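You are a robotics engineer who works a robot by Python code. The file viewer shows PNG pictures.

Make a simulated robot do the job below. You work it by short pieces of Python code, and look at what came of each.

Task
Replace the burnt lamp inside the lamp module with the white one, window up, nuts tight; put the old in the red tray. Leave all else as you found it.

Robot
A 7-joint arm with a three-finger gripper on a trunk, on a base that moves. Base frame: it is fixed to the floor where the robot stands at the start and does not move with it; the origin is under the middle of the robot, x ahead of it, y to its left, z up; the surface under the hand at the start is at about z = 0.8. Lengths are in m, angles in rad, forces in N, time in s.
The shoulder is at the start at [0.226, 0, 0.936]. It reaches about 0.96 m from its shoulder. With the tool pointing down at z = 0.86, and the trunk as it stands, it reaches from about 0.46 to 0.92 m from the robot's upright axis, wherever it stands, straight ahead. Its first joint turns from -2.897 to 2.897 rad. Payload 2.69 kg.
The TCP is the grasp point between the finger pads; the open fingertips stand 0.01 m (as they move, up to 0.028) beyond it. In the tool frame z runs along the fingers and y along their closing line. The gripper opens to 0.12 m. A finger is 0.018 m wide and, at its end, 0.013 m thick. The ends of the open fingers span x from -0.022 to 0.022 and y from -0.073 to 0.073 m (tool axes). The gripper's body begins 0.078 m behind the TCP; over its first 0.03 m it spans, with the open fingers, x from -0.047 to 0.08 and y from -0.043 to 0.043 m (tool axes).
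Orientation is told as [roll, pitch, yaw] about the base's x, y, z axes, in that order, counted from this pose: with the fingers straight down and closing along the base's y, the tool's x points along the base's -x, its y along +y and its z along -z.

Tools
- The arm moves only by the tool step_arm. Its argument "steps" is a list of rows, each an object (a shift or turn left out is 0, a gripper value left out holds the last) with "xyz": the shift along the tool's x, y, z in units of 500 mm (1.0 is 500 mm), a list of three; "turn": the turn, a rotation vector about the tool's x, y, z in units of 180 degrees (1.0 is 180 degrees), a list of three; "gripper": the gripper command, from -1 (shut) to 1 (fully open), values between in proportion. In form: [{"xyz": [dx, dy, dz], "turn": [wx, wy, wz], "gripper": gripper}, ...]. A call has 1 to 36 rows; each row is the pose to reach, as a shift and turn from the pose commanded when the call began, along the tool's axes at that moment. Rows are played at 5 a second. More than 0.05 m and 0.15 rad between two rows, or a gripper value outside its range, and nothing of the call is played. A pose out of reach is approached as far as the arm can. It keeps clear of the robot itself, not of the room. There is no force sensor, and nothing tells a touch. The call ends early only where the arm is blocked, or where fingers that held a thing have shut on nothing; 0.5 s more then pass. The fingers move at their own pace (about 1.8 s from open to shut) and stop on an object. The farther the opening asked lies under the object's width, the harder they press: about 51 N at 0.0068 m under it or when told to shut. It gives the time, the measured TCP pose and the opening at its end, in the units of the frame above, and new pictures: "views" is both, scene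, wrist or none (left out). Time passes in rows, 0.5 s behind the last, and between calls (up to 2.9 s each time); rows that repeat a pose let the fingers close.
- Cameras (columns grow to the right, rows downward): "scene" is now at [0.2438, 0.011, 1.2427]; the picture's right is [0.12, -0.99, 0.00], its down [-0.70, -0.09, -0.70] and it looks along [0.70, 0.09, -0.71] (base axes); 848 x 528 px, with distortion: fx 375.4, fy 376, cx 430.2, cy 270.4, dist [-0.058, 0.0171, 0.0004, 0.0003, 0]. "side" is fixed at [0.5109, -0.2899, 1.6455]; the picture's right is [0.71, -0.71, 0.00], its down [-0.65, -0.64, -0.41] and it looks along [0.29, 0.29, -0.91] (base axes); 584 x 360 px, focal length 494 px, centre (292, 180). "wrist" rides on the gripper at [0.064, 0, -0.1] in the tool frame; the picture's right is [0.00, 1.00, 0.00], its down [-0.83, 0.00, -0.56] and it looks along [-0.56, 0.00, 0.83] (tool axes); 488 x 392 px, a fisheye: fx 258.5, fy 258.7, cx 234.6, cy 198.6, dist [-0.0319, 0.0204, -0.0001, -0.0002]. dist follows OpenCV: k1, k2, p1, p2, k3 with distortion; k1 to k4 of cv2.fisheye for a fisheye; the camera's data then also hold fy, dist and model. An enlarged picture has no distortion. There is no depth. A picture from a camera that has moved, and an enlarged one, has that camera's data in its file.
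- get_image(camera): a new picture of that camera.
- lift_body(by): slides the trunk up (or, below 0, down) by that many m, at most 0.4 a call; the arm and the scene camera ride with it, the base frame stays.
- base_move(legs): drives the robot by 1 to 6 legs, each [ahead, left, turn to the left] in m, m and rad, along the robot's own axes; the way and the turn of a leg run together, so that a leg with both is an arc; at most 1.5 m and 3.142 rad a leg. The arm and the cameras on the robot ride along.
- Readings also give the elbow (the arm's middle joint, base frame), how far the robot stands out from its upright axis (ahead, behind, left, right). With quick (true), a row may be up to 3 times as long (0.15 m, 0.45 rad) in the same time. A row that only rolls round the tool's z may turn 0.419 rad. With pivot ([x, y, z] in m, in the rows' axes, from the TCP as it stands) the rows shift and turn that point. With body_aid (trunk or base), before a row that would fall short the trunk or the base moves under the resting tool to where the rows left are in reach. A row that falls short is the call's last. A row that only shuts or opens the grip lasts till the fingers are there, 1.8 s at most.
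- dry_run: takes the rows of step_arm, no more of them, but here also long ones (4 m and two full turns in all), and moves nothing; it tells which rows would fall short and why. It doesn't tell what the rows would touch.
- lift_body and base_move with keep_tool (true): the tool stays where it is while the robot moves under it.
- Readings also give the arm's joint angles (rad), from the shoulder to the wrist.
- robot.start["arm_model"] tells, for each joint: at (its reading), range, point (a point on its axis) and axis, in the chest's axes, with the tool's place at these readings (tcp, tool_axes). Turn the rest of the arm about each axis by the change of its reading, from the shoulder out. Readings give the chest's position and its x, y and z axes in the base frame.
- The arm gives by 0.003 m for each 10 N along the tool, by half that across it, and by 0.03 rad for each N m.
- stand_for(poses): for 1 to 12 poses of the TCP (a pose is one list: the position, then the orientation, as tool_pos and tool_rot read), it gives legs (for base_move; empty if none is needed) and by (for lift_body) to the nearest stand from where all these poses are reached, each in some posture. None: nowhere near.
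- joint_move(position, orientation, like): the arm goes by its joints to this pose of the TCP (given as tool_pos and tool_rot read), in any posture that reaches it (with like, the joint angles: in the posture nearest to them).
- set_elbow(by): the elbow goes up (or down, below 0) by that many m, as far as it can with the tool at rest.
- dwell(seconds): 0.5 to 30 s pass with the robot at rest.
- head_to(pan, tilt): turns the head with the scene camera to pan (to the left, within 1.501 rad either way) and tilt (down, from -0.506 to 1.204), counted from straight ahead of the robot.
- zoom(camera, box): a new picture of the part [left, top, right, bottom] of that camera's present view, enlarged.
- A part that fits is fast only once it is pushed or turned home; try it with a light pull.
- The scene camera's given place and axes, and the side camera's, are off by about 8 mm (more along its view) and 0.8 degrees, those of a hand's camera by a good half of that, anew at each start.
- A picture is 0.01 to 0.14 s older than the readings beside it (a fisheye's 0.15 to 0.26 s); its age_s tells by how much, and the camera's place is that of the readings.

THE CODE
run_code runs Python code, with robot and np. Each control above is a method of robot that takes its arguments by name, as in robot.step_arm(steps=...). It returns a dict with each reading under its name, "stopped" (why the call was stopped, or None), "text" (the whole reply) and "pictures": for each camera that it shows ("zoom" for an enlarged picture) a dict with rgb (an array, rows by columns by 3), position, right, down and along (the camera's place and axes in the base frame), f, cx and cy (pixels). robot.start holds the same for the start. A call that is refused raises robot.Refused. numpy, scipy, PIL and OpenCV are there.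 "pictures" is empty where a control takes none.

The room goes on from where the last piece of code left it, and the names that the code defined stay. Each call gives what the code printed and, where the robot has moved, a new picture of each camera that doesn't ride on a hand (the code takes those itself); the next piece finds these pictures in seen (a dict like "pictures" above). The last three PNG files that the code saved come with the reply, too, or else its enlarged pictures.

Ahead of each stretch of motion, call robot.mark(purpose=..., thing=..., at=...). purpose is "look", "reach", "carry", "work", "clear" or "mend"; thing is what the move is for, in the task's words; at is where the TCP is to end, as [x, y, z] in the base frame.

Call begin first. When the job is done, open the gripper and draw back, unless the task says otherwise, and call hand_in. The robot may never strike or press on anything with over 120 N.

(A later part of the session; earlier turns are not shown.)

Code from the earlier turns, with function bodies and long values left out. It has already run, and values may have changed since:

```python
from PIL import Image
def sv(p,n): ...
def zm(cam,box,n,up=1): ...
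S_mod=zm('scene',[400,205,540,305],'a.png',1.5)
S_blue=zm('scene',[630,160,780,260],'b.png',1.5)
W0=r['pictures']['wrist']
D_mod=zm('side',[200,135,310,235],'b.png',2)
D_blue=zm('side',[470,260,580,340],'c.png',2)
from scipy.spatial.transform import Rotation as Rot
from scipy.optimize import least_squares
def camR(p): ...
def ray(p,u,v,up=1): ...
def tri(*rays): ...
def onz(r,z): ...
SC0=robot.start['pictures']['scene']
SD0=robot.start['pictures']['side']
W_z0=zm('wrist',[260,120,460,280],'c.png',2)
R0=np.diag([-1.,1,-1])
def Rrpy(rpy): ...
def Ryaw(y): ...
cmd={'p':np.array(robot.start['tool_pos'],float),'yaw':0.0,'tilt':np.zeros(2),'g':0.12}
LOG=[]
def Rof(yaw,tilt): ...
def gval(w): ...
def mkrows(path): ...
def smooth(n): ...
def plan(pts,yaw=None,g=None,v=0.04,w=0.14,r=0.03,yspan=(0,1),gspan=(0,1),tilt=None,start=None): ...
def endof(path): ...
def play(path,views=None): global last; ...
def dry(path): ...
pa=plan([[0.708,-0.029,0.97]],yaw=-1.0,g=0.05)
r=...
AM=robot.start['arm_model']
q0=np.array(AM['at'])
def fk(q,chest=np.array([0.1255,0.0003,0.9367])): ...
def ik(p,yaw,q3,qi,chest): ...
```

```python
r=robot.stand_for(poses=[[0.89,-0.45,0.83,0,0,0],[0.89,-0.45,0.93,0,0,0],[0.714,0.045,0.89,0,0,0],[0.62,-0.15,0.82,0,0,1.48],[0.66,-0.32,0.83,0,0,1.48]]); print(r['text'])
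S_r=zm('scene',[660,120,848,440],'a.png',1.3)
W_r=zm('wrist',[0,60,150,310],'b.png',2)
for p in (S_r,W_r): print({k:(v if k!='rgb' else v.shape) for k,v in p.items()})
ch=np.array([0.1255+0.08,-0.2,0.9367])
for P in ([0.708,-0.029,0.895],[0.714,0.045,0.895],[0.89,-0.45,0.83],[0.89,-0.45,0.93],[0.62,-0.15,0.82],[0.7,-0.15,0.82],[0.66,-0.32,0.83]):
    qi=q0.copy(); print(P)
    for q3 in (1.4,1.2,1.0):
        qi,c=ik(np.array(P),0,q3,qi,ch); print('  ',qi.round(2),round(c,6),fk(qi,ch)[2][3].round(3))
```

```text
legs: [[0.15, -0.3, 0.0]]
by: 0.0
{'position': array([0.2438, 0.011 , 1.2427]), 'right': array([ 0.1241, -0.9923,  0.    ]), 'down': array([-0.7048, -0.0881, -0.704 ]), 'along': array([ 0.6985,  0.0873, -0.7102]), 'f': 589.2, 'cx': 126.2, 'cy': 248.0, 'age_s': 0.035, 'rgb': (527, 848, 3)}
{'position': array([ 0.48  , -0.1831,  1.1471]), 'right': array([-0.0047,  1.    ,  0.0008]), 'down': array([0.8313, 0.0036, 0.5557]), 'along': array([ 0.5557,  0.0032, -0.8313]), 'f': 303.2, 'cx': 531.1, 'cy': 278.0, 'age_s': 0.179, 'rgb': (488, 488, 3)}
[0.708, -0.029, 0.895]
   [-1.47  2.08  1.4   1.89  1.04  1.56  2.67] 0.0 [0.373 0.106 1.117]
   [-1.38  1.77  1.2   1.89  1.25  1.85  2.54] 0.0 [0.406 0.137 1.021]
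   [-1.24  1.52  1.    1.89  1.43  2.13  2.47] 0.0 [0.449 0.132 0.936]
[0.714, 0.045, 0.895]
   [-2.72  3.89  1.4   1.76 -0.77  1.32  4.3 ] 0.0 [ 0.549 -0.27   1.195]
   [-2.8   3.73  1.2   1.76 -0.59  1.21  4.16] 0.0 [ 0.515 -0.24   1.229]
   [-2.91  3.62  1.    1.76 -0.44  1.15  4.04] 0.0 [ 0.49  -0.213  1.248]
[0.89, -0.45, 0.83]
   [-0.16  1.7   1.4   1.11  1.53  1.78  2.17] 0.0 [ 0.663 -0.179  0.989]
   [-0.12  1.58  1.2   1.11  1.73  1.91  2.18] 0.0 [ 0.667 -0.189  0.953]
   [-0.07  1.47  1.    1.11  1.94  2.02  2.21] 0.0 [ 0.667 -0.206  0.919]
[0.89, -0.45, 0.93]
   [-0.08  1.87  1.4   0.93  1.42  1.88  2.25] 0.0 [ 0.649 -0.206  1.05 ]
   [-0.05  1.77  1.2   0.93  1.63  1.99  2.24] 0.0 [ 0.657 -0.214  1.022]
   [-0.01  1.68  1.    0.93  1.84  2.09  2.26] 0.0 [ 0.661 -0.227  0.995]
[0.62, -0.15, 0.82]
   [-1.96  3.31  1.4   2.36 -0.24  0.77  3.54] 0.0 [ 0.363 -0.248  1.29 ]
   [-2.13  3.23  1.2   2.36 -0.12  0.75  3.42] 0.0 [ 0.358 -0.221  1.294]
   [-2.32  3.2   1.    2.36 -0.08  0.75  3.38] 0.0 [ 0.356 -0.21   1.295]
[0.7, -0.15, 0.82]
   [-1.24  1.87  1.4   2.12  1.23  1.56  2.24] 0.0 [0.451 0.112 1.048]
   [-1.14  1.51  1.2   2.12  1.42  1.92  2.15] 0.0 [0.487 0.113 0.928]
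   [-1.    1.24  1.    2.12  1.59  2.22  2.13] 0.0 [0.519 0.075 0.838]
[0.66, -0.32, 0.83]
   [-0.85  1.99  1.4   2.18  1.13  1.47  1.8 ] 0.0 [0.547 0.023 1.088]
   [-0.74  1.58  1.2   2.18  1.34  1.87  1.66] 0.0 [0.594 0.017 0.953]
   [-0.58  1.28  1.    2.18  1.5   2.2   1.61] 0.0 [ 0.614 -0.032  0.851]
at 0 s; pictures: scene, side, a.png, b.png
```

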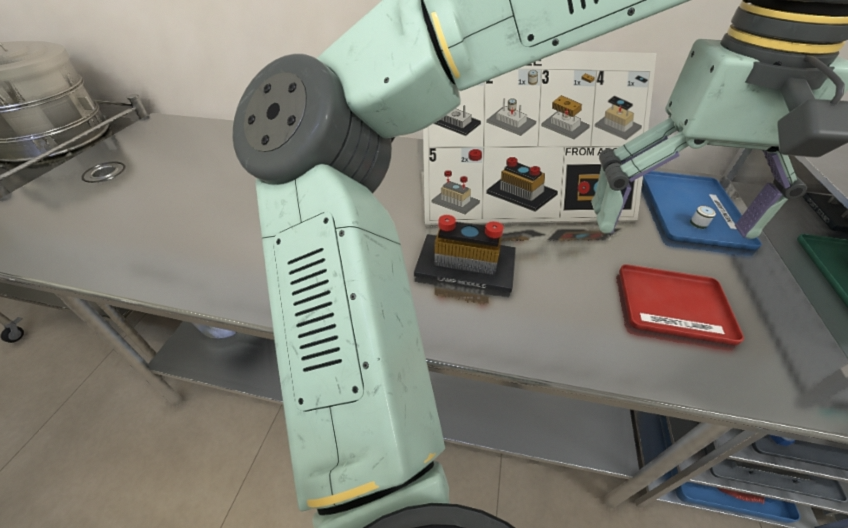

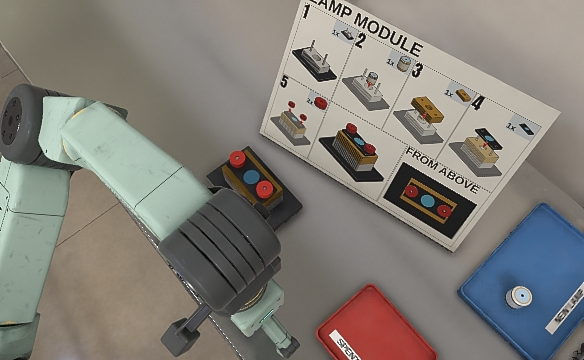

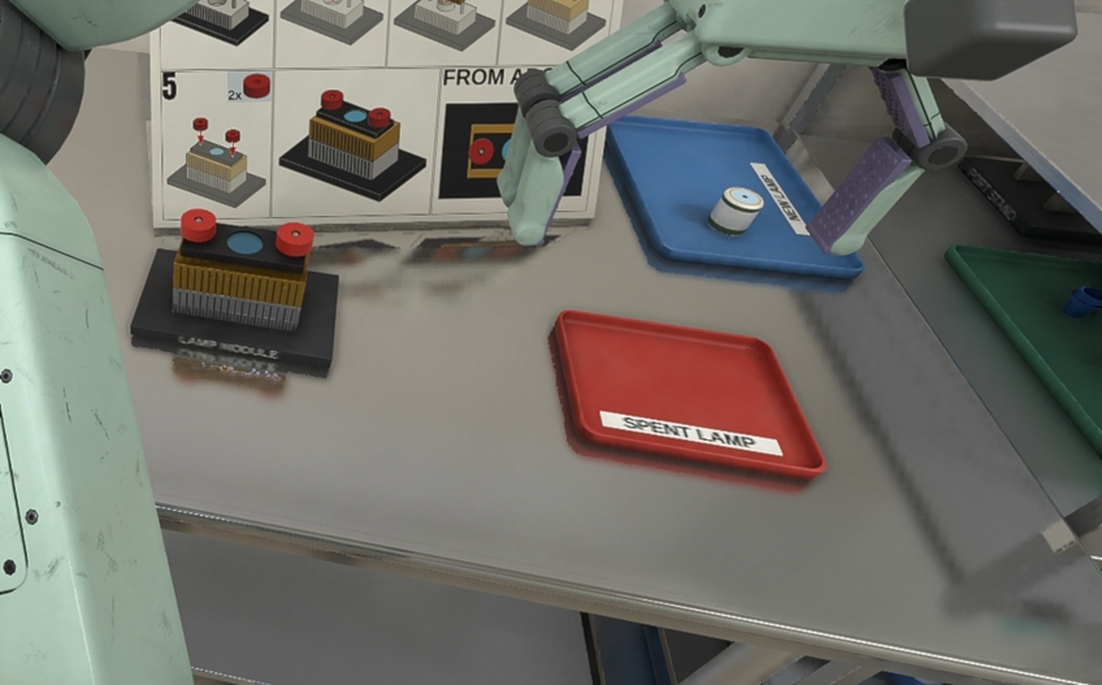

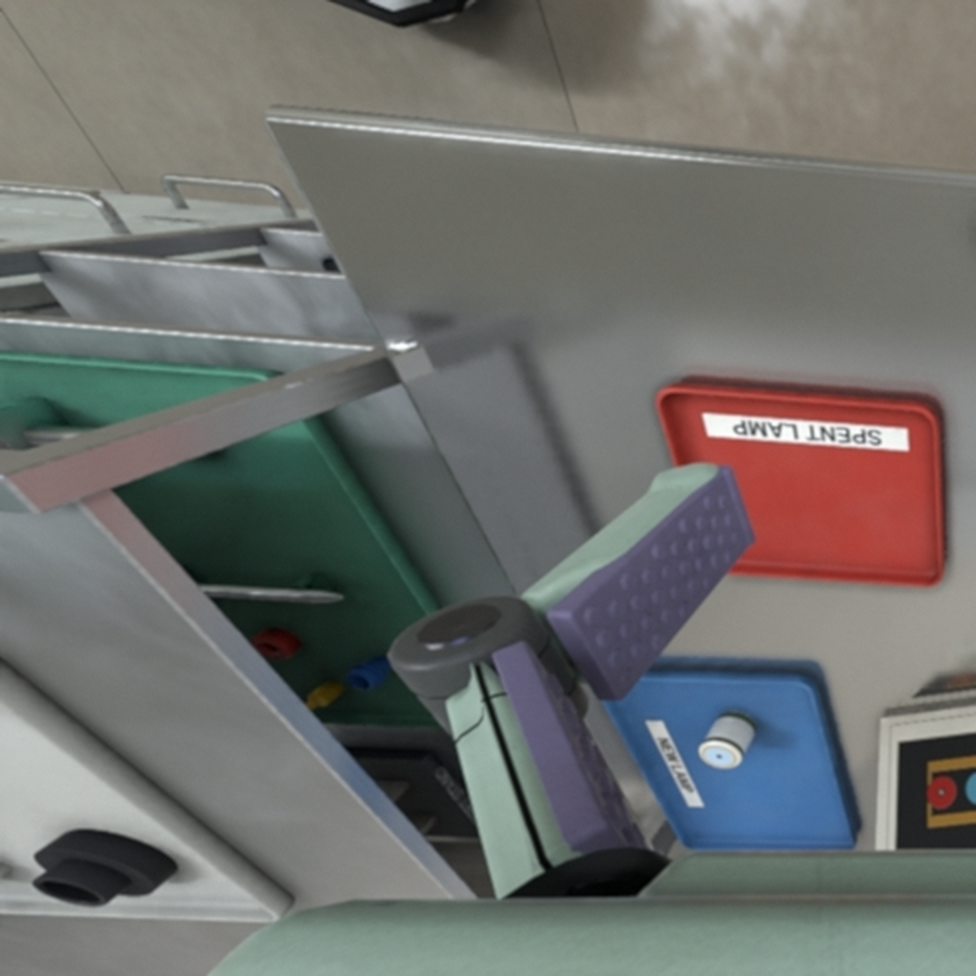

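```python
print('table corner',onz(ray(W_r,268,118,2),0.795),'rack post',onz(ray(W_r,400,385,2),0.795),'back',onz(ray(S_r,785,128,1.3),0.795))
for z in (0.95,1.0,1.05): print('rack top',onz(ray(W_r,110,490,2),z),onz(ray(S_r,1100,230,1.3),z))
print('bucket foot',onz(ray(W0,145,45,2),0.03),onz(ray(W0,90,92,2),0.03),'rim',onz(ray(W0,78,20,2),0.35),onz(ray(W0,20,95,2),0.35))
print('table legs', onz(ray(SC0,612,502),0.0), 'shelf',onz(ray(SC0,540,460),0.2))
```

```text
table corner [ 0.4688 -0.5568  0.795 ] rack post [ 0.5959 -0.5712  0.795 ] back [ 1.0678 -0.5741  0.795 ]
rack top [ 0.5841 -0.5291  0.95  ] [ 0.6817 -0.5107  0.95  ]
rack top [ 0.5577 -0.4413  1.    ] [ 0.6069 -0.4216  1.    ]
rack top [ 0.5313 -0.3535  1.05  ] [ 0.5321 -0.3325  1.05  ]
bucket foot [ 0.2593 -0.9267  0.03  ] [ 0.3327 -1.111   0.03  ] rim [ 0.2317 -0.8602  0.35  ] [ 0.328  -1.0342  0.35  ]
table legs [ 0.5802 -0.487   0.    ] shelf [ 0.6075 -0.2354  0.2   ]
at 0 s; pictures: none, as the robot has not moved
```

```python
robot.mark(purpose='reach',thing='right nut of the lamp module (step to the working stand)',at=[0.624,-0.382,1.048])
r=robot.base_move(legs=[[0.08,-0.2,0]]); print(r['text']); last=r
r2=robot.get_image(camera='wrist'); W1=r2['pictures']['wrist']; print({k:(v if k!='rgb' else v.shape) for k,v in W1.items()})
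print({k:(v if k!='rgb' else v.shape) for k,v in r['pictures']['scene'].items()})
```

```text
time_s: 2.4
tool_pos: [0.6237, -0.3851, 1.047]
tool_rot: [-0.001, 0.001, -0.002]
finger_gap: 0.1199
joint angles: [-0.525, 2.014, 0.937, 1.796, 0.934, 2.011, 1.578]
elbow: [0.5924, -0.0682, 1.1117]
trunk travel left (down, up): [-0.513, 0.1]
robot x, y, heading: [0.0765, -0.203, -0.0]
stands out: [0.605, 0.306, 0.306, 0.306]
chest position: [0.2063, -0.2031, 0.9371]
chest axes: [[1.0, -0.0017, 0.0], [0.0017, 1.0, 0.0002], [0.0, -0.0002, 1.0]]
head pan, tilt: [0.124, 0.791]
{'position': array([ 0.5591, -0.3859,  1.1472]), 'right': array([-0.0026,  1.    ,  0.0005]), 'down': array([0.8309, 0.0019, 0.5564]), 'along': array([ 0.5564,  0.0018, -0.8309]), 'f': 258.5, 'cx': 234.6, 'cy': 198.6, 'fy': 258.7, 'dist': array([-0.0319,  0.0204, -0.0001, -0.0002]), 'model': 'fisheye', 'age_s': 0.183, 'rgb': (392, 488, 3)}
{'position': array([ 0.3229, -0.1919,  1.2427]), 'right': array([ 0.1224, -0.9925, -0.0002]), 'down': array([-0.7049, -0.0868, -0.704 ]), 'along': array([ 0.6987,  0.0863, -0.7102]), 'f': 375.4, 'cx': 430.2, 'cy': 270.4, 'fy': 376.0, 'dist': array([-0.058 ,  0.0171,  0.0004,  0.0003,  0.    ]), 'model': 'radial', 'age_s': 0.039, 'rgb': (528, 848, 3)}
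at 2 s; pictures: scene, side
```

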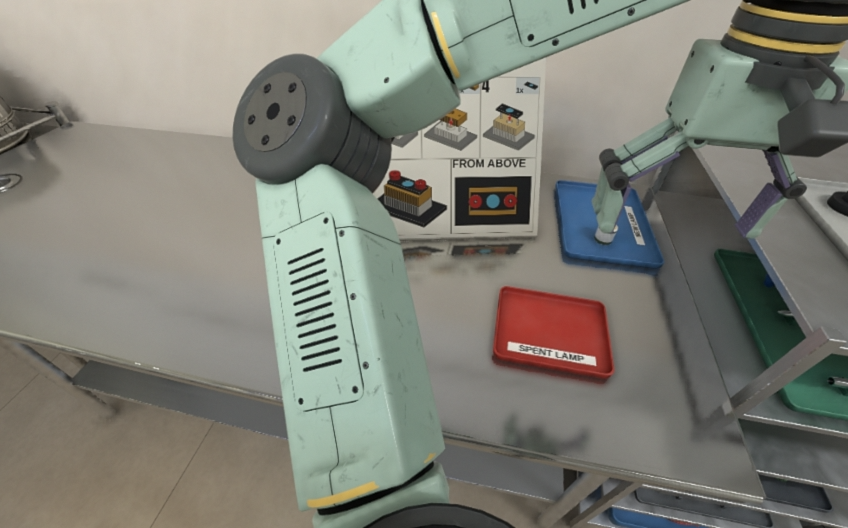

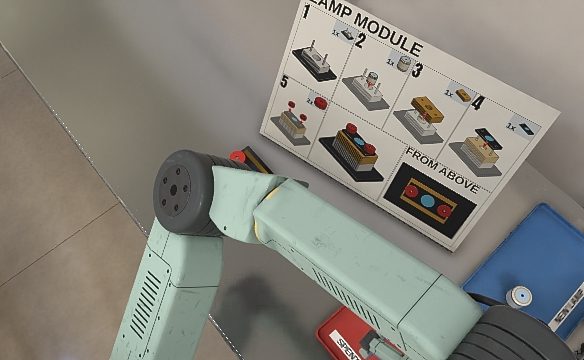

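```python
W1z=zm('wrist',[130,190,280,300],'a.png',2)
cmd['p']=np.array([0.6237,-0.3855,1.047]); cmd['yaw']=-0.001
pa=plan([[0.70,-0.07,0.995],[0.708,-0.029,0.95]],yaw=-0.2,g=0.044,r=0.06)
r=dry(pa)
if 'every row' in r['text']:
    robot.mark(purpose='reach',thing='right nut',at=[0.708,-0.029,0.898])
    r=play(pa)
    r2=robot.get_image(camera='wrist'); W2=r2['pictures']['wrist']; Image.fromarray(W2['rgb']).resize((976,784),Image.LANCZOS).save('b.png')
```

```text
every row is in reach
t 5.5 cmd [ 0.708 -0.029  0.95 ] -0.2 pos [0.7072, -0.0301, 0.9505] rot [-0.004, -0.003, -0.199] gap 0.0436 
   q [-1.379, 1.89, 1.154, 1.794, 1.147, 1.876, 2.787] elbow [0.4038, 0.1188, 1.0606] chest [0.2048, -0.203, 0.9358]
at 5 s; pictures: scene, side, a.png, b.png
```

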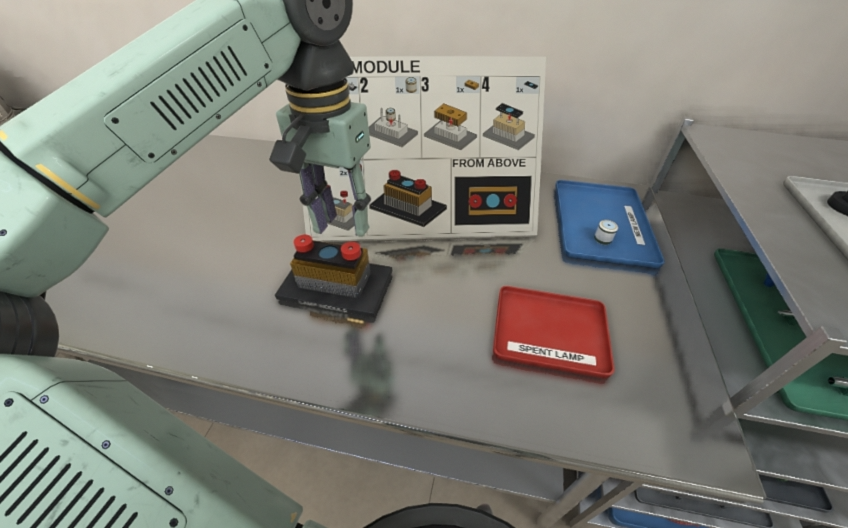

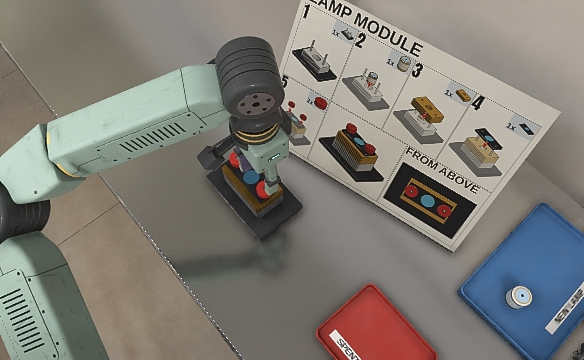

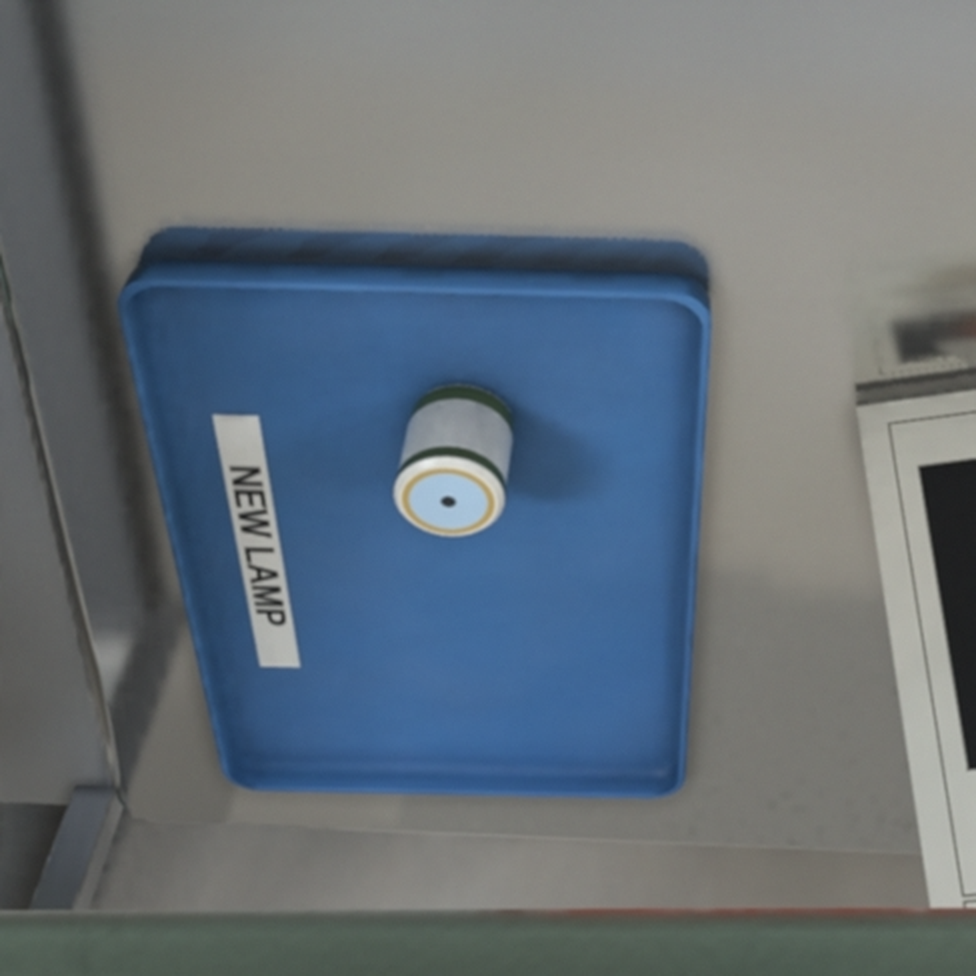

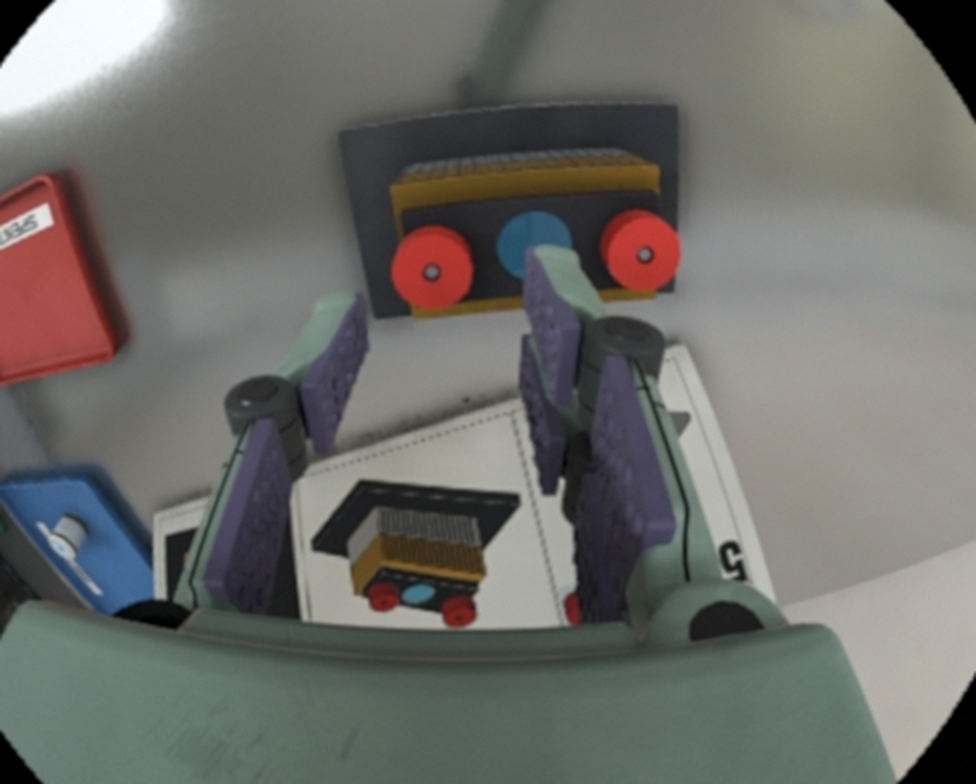

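```python
S2=zm('scene',[268,190,400,325],'a.png',2)
D2=zm('side',[205,140,305,242],'b.png',3)
W2z=zm('wrist',[150,40,350,250],'c.png',2.5)
P2=dict(cmd); R2=last
for p in (S2,D2,W2z): print({k:(v if k!='rgb' else v.shape) for k,v in p.items()})
```

```text
{'position': array([ 0.3229, -0.192 ,  1.2418]), 'right': array([ 0.1224, -0.9925,  0.    ]), 'down': array([-0.7048, -0.087 , -0.7041]), 'along': array([ 0.6988,  0.0862, -0.7101]), 'f': 1449.0, 'cx': 799.6, 'cy': 313.9, 'age_s': 0.037, 'rgb': (527, 848, 3)}
{'position': array([ 0.5109, -0.2899,  1.6455]), 'right': array([ 0.7059, -0.7083,  0.    ]), 'down': array([-0.647 , -0.6449, -0.4067]), 'along': array([ 0.2881,  0.2871, -0.9136]), 'f': 1745.5, 'cx': 422.6, 'cy': 141.2, 'age_s': 0.124, 'rgb': (360, 584, 3)}
{'position': array([ 0.6447, -0.018 ,  1.0511]), 'right': array([ 0.1941,  0.9809, -0.0015]), 'down': array([ 0.814 , -0.1602,  0.5583]), 'along': array([ 0.5475, -0.1096, -0.8296]), 'f': 489.1, 'cx': 202.5, 'cy': 381.1, 'age_s': 0.181, 'rgb': (488, 488, 3)}
at 5 s; pictures: a.png, b.png, c.png
```

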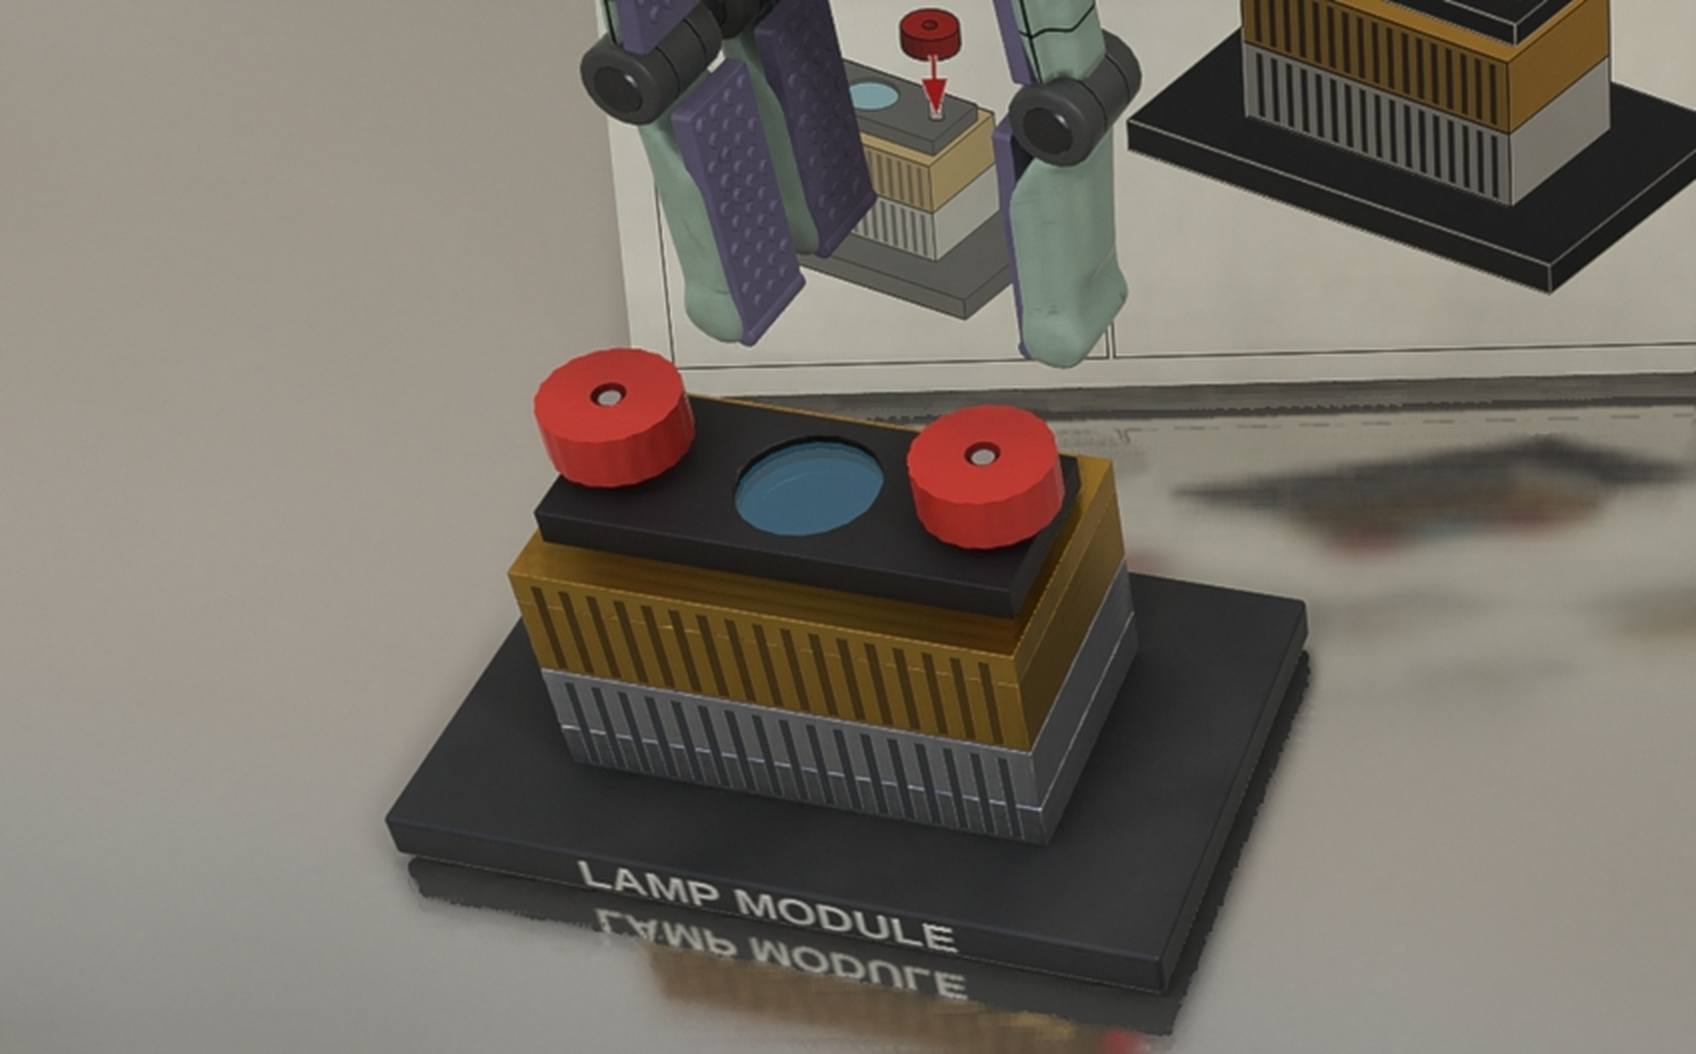

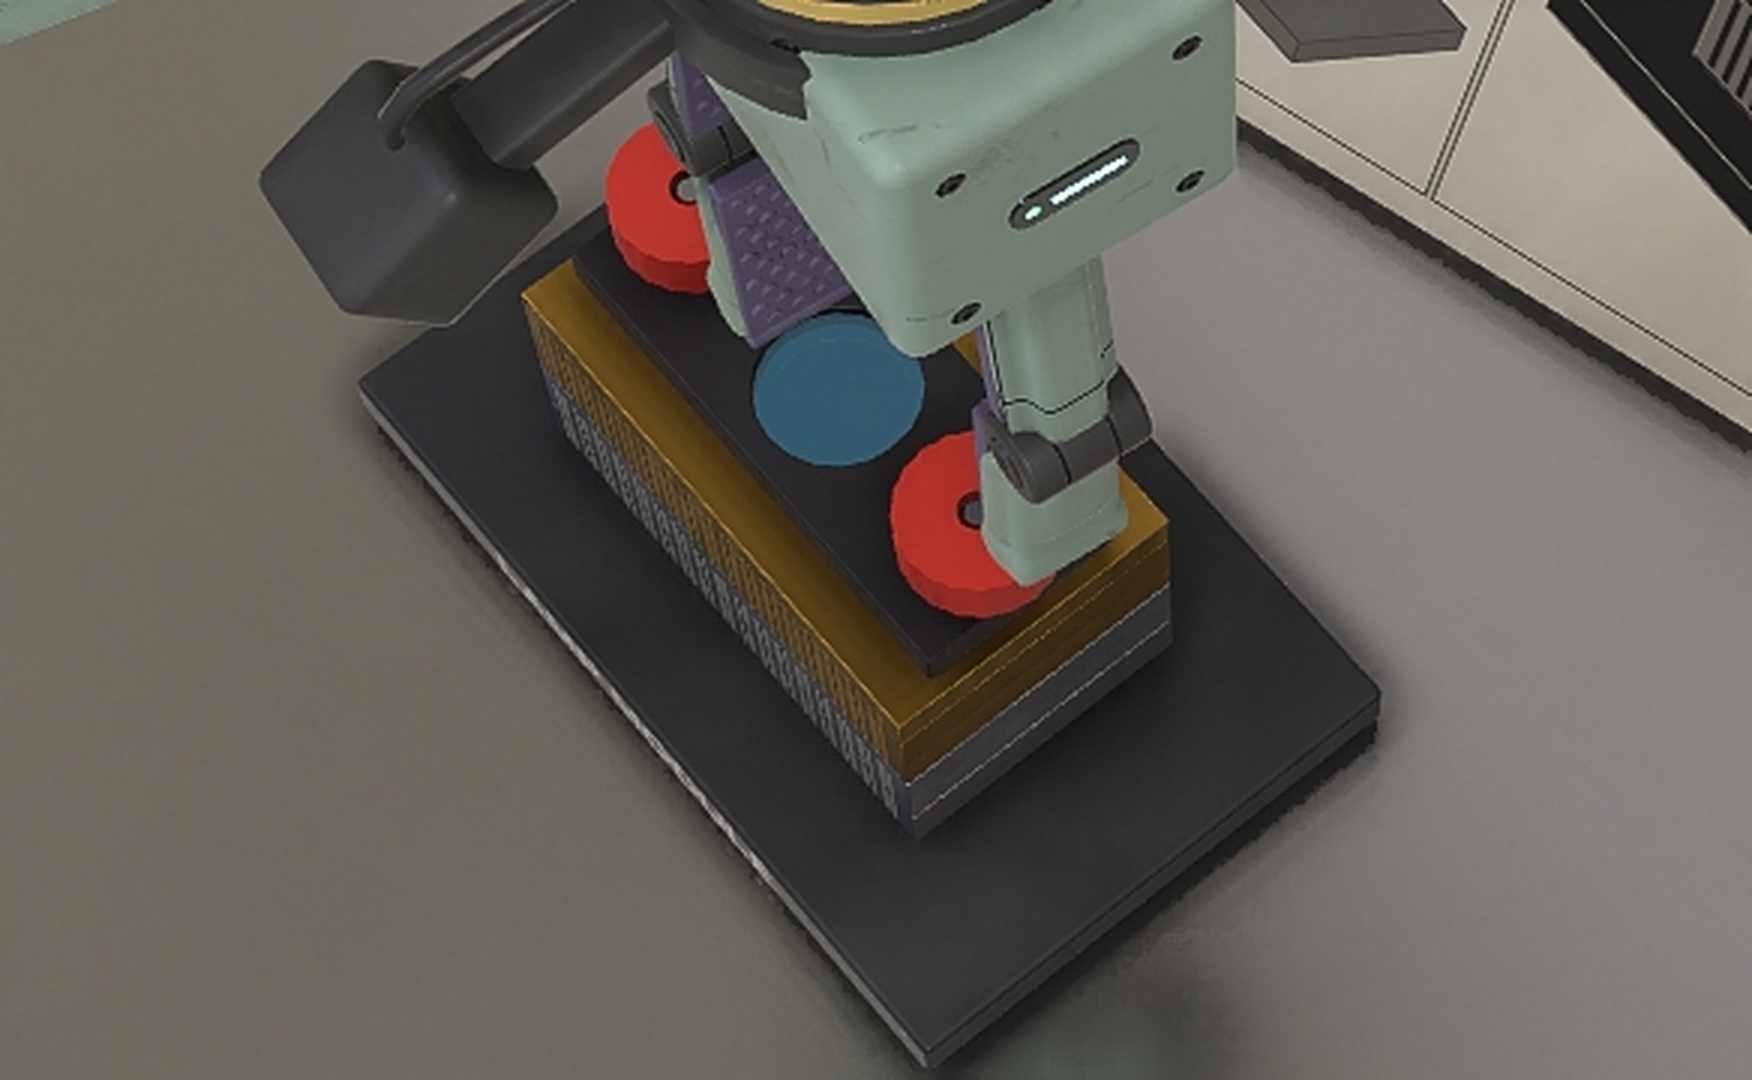

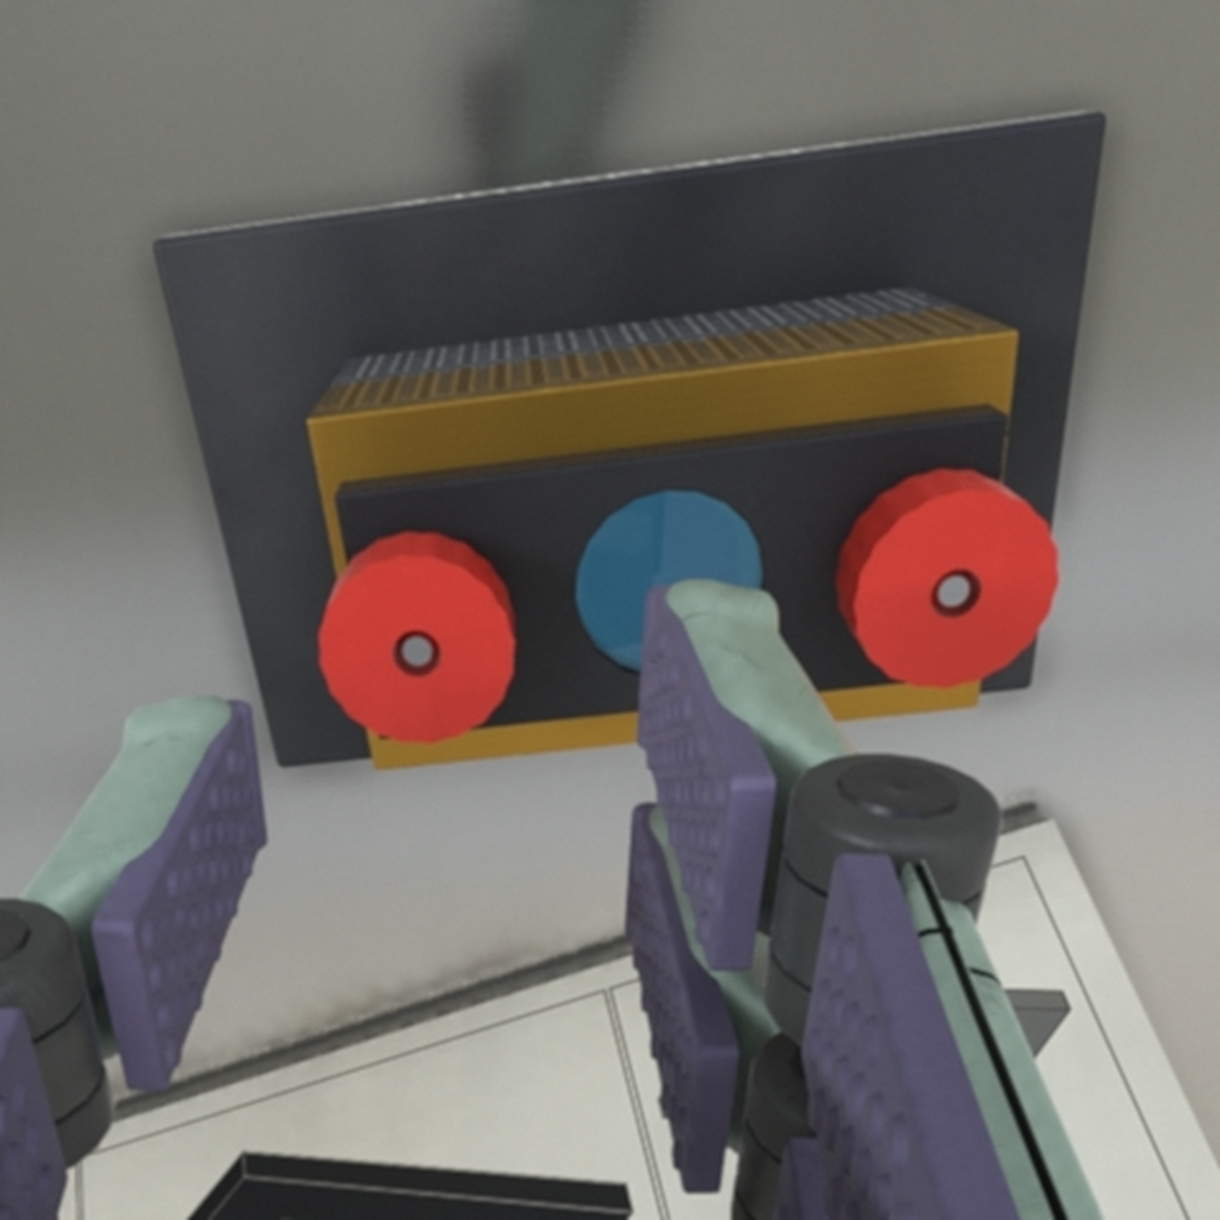

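```python
Rtc=np.array([[0,1,0],[-0.8312,0,-0.556],[-0.556,0,0.8312]]).T; ptc=np.array([0.064,0,-0.1])
# views: name -> (camera kind, pose key); obs: (picture, up, kind, posekey, point, u, v, sigma px)
OBS=[]; TOOLP={}
def add(p,up,kind,key,d,s=1.5):
    for k,(u,v) in d.items(): OBS.append((p,up,kind,key,k,u,v,s))
add(S_mod,1.5,'scene','s0',dict(baseFL=(191,530),baseBL=(296,231),baseBR=(996,336),baseFR=(969,657),tabFL=(192,562),tabFR=(962,689),sbFL=(353,478),sbFR=(830,553),stFL=(356,385),stFR=(848,461),goldFL=(360,289),goldFR=(867,364),plFL=(384,230),plFR=(860,300),nutL=(453,119),nutR=(828,173)))
add(S2,2,'scene','s2',dict(baseFL=(385,820),baseFR=(1163,960),baseBR=(1306,601),tabFL=(398,851),tabFR=(1166,992),sbFL=(576,761),sbFR=(1045,844),stFL=(543,669),stFR=(1031,751),goldFL=(509,573),goldFR=(1016,656),goldBR=(1111,459),plFL=(534,512),plFR=(1009,588),plBR=(1077,458),nutL=(608,394),nutR=(982,454)))
add(D2,3,'side','d',dict(baseFL=(358,384),baseFR=(926,1050),baseBR=(1381,692),goldFL=(523,295),goldFR=(901,729),goldBR=(1168,521),stFR=(909,785),stBR=(1170,584),plFR=(927,655)),2)
add(D_mod,2,'side','d',dict(nutL=(457,163),nutR=(652,383),goldFL=(344,237),goldBL=(525,105),goldBR=(783,390),baseFL=(232,297),baseBL=(536,77),baseBR=(928,511)))
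add(W2z,2.5,'wrist','w2',dict(baseFR=(153,243),baseFL=(1106,115),baseBL=(1030,687),baseBR=(278,767),goldFR=(307,420),goldFL=(1018,331),goldBL=(978,706),goldBR=(375,769),plFR=(336,494),plFL=(1006,416),nutR=(416,653),nutL=(956,593)))
add(W2z,2.5,'wrist','w2',{'f:w2:0':(649,590),'f:w2:1':(639,738),'f:w2:2':(634,806),'f:w2:3':(626,930),'f:w2:4':(250,703),'f:w2:5':(268,840)},3)
add(S2,2,'scene','s2',{'f:w2:0':(753,345),'f:w2:1':(805,283),'f:w2:2':(826,256),'f:w2:3':(876,198)},3)
add(D2,3,'side','d',{'f:w2:0':(752,347)},4)
add(S_blue,1.5,'scene','s0',dict(lamp=(643,404))); add(D_blue,2,'side','d',dict(lamp=(614,320))); add(W1z,2,'wrist','w1',dict(lamp=(448,501)))
add(W_z0,2,'wrist','w0',dict(nutR=(255,575),baseFR=(135,357),baseBR=(97,545)),2)
PAR={'c':([0.711,0.008,0.795],0.05),'yaw':([-0.089],0.1),'base':([0.16,0.1,0.01],0.01),'blk':([0.104,0.054],0.01),'h':([0.037,0.064,0.072,0.086],0.01),'pl':([0.098,0.036],0.01),'sp':([0.074],0.01),
 'lamp':([0.89,-0.45,0.825],0.05),'tip':([0.026],0.005),'fw':([0,0],0.0005),
 'scene':([0]*6,[.006,.006,.009,.012,.012,.012]),'side':([0]*6,[.006,.006,.009,.012,.012,.012]),'wrist':([0]*6,[.003,.003,.005,.007,.007,.007])}
PIC={}; GAP={'w2':0.0436}
def posecorr(V,key):
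    p=PIC[key]; R=camR(p); o=np.array(p['position'],float)
    if 'n'+key in V:
        n=V['n'+key]; dR=Rot.from_rotvec(n[3:]).as_matrix()
        if key[0]=='w':
            t=o-R@Rtc.T@ptc; o=t+dR@(o-t)
        R=dR@R; o=o+n[:3]
    return R,o
def toolpose(V,key):
    R,o=posecorr(V,key); Rt=R@Rtc.T; return Rt,o-Rt@ptc
def truecam(V,kind,R,o):
    e=V[kind]; return R@Rot.from_rotvec(e[3:]).as_matrix(),o+R@e[:3]
def mod(V,b,a,h):
    y=V['yaw'][0]; return V['c']+np.array([b*np.cos(y)-a*np.sin(y),b*np.sin(y)+a*np.cos(y),h])
def point(V,k):
    if k in V: return V[k]
    if k[:2]=='f:':
        _,key,i=k.split(':'); i=int(i); Rt,t=toolpose(V,key); e,gy=V['fw']
        x=[.022-e,.004+e,-.004-e,-.022+e,.009-e,-.009+e][i]; y=(GAP[key]/2+gy)*(1 if i<4 else -1)
        return t+Rt@np.array([x,y,V.get('tip'+key,V['tip'])[0]])
    if k in('nutL','nutR'): return mod(V,0,V['sp'][0]/2*(1 if k[-1]=='L' else -1),V['h'][3])
    if k in('studL','studR'): return mod(V,0,V['sp'][0]/2*(1 if k[-1]=='L' else -1),V['hs'][0])
    sb=-1 if k[-2]=='F' else 1; sa=1 if k[-1]=='L' else -1; n=k[:-2]
    L,W,h={'base':(*V['base'],),'tab':(*V['base'][:2],0),'sb':(*V['blk'],V['base'][2]),'st':(*V['blk'],V['h'][0]),'gold':(*V['blk'],V['h'][1]),'pl':(*V['pl'],V['h'][2])}[n]
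    return mod(V,sb*W/2,sa*L/2,h)
def solve(show=True):
    global V
    for o in OBS:
        PIC.setdefault(o[3],o[0])
        if o[2]!='side': PAR.setdefault('n'+o[3],([0]*6,[.0005]*3+[.002 if o[2]=='wrist' else .0005]*3))
    ks=list(PAR); x0=np.concatenate([np.array(PAR[k][0],float) for k in ks]); sg=np.concatenate([np.ones(len(PAR[k][0]))*PAR[k][1] for k in ks])
    def un(z):
        x=x0+z*sg; V={};i=0
        for k in ks: n=len(PAR[k][0]); V[k]=x[i:i+n]; i+=n
        return V
    def res(z):
        V=un(z); out=[]; C={}; PP={}
        for p,up,kind,key,k,u,v,s in OBS:
            if key not in C: C[key]=truecam(V,kind,*posecorr(V,key))
            if k not in PP: PP[k]=point(V,k)
            R,o=C[key]; q=R.T@(PP[k]-o)
            out+=[((q[0]/q[2]*p['f']+p['cx'])*up-0.5-u)/s,((q[1]/q[2]*p['f']+p['cy'])*up-0.5-v)/s]
        return np.r_[out,z]
    s=least_squares(res,np.zeros(len(x0)),loss='soft_l1',f_scale=2); V=un(s.x)
    sd=np.sqrt(np.diag(np.linalg.inv(s.jac.T@s.jac)))*sg; i=0
    rr=res(s.x)[:2*len(OBS)].reshape(-1,2); print('rms',np.sqrt((rr**2).mean()),[(o[3],o[4],r.round(1)) for o,r in zip(OBS,rr) if np.abs(r).max()>2.5])
    for k in ks:
        n=len(PAR[k][0])
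        if show and (k[0]!='n' or show==2): print(k,V[k],'+-',sd[i:i+n])
        i+=n
solve(2)
print(point(V,'nutR'),point(V,'nutL'),toolpose(V,'w2')[1])
```

```text
rms 1.0425511166791481 [('s2', 'sbFR', array([2.9, 1.7])), ('d', 'plFR', array([0.6, 2.7])), ('d', 'baseBR', array([-0. , -2.5])), ('w0', 'baseFR', array([2.2, 9.1]))]
c [0.7081 0.0009 0.8015] +- [0.0006 0.0005 0.003 ]
yaw [-0.0838] +- [0.0026]
base [0.1593 0.0988 0.0097] +- [0.0004 0.0003 0.0003]
blk [0.0998 0.0552] +- [0.0003 0.0002]
h [0.037  0.0629 0.071  0.0861] +- [0.0003 0.0003 0.0004 0.0004]
pl [0.0934 0.0373] +- [0.0003 0.0003]
sp [0.0741] +- [0.0003]
lamp [ 0.8839 -0.4498  0.836 ] +- [0.0017 0.0012 0.0032]
tip [0.0289] +- [0.0029]
fw [0.0002 0.0003] +- [0.0001 0.0002]
scene [ 0.003  -0.0026 -0.0022  0.0005  0.0049 -0.0114] +- [0.0014 0.0025 0.0024 0.0026 0.0022 0.0019]
side [ 0.0018  0.0118 -0.0008  0.0081  0.001  -0.0039] +- [0.0022 0.0028 0.0031 0.0029 0.0025 0.0026]
wrist [ 0.0066  0.002  -0.0002 -0.0039 -0.0003  0.0039] +- [0.0004 0.0016 0.0024 0.0022 0.0024 0.0027]
ns0 [-0.     -0.      0.0001 -0.     -0.0001  0.0001] +- [0.0005 0.0004 0.0004 0.0005 0.0005 0.0005]
ns2 [ 0.0001 -0.     -0.0001  0.      0.0001 -0.0001] +- [0.0005 0.0004 0.0004 0.0005 0.0005 0.0005]
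nw2 [-0.0001  0.0001  0.     -0.0004  0.0001  0.0009] +- [0.0005 0.0005 0.0005 0.0018 0.0017 0.0018]
nw1 [-0.0001 -0.0001 -0.0001 -0.0002  0.001  -0.0005] +- [0.0005 0.0005 0.0005 0.0019 0.0018 0.0019]
nw0 [ 0.0003  0.0001  0.0001  0.0005 -0.0013 -0.0008] +- [0.0005 0.0005 0.0005 0.0019 0.0019 0.0019]
[ 0.705  -0.036   0.8876] [0.7112 0.0378 0.8876] [ 0.7076 -0.0305  0.9513]
at 5 s; pictures: none, as the robot has not moved
```

```python
OBS[:]=[o for o in OBS if not(o[3]=='w0' and o[4]=='baseFR')]
SNAP={}
def snap(key,sbox=[268,190,400,325],wbox=[150,60,330,240],dbox=[205,140,305,242],side=True):
    s=zm('scene',sbox,'a.png',2); w=zm('wrist',wbox,'c.png',2.5); d=zm('side',dbox,'b.png',2) if side else None
    SNAP[key]=dict(s=s,w=w,d=d,cmd=dict(cmd),r=last); return SNAP[key]
pa=plan([[0.7054,-0.0345,0.93],[0.7054,-0.0345,0.9042]],yaw=-0.33,v=0.015,r=0.008,yspan=(0,0.6))
r=dry(pa)
if 'every row' in r['text']:
    robot.mark(purpose='reach',thing='right nut',at=[0.705,-0.036,0.905])
    play(pa); snap('3')
```

```text
every row is in reach
t 7.0 cmd [ 0.7054 -0.0345  0.9042] -0.33 pos [0.7058, -0.0356, 0.904] rot [0.002, -0.005, -0.332] gap 0.0436 
   q [-1.384, 1.808, 1.199, 1.888, 1.218, 1.834, 2.875] elbow [0.4033, 0.1344, 1.032] chest [0.2049, -0.203, 0.9358]
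at 7 s; pictures: scene, side, a.png, c.png, b.png
```

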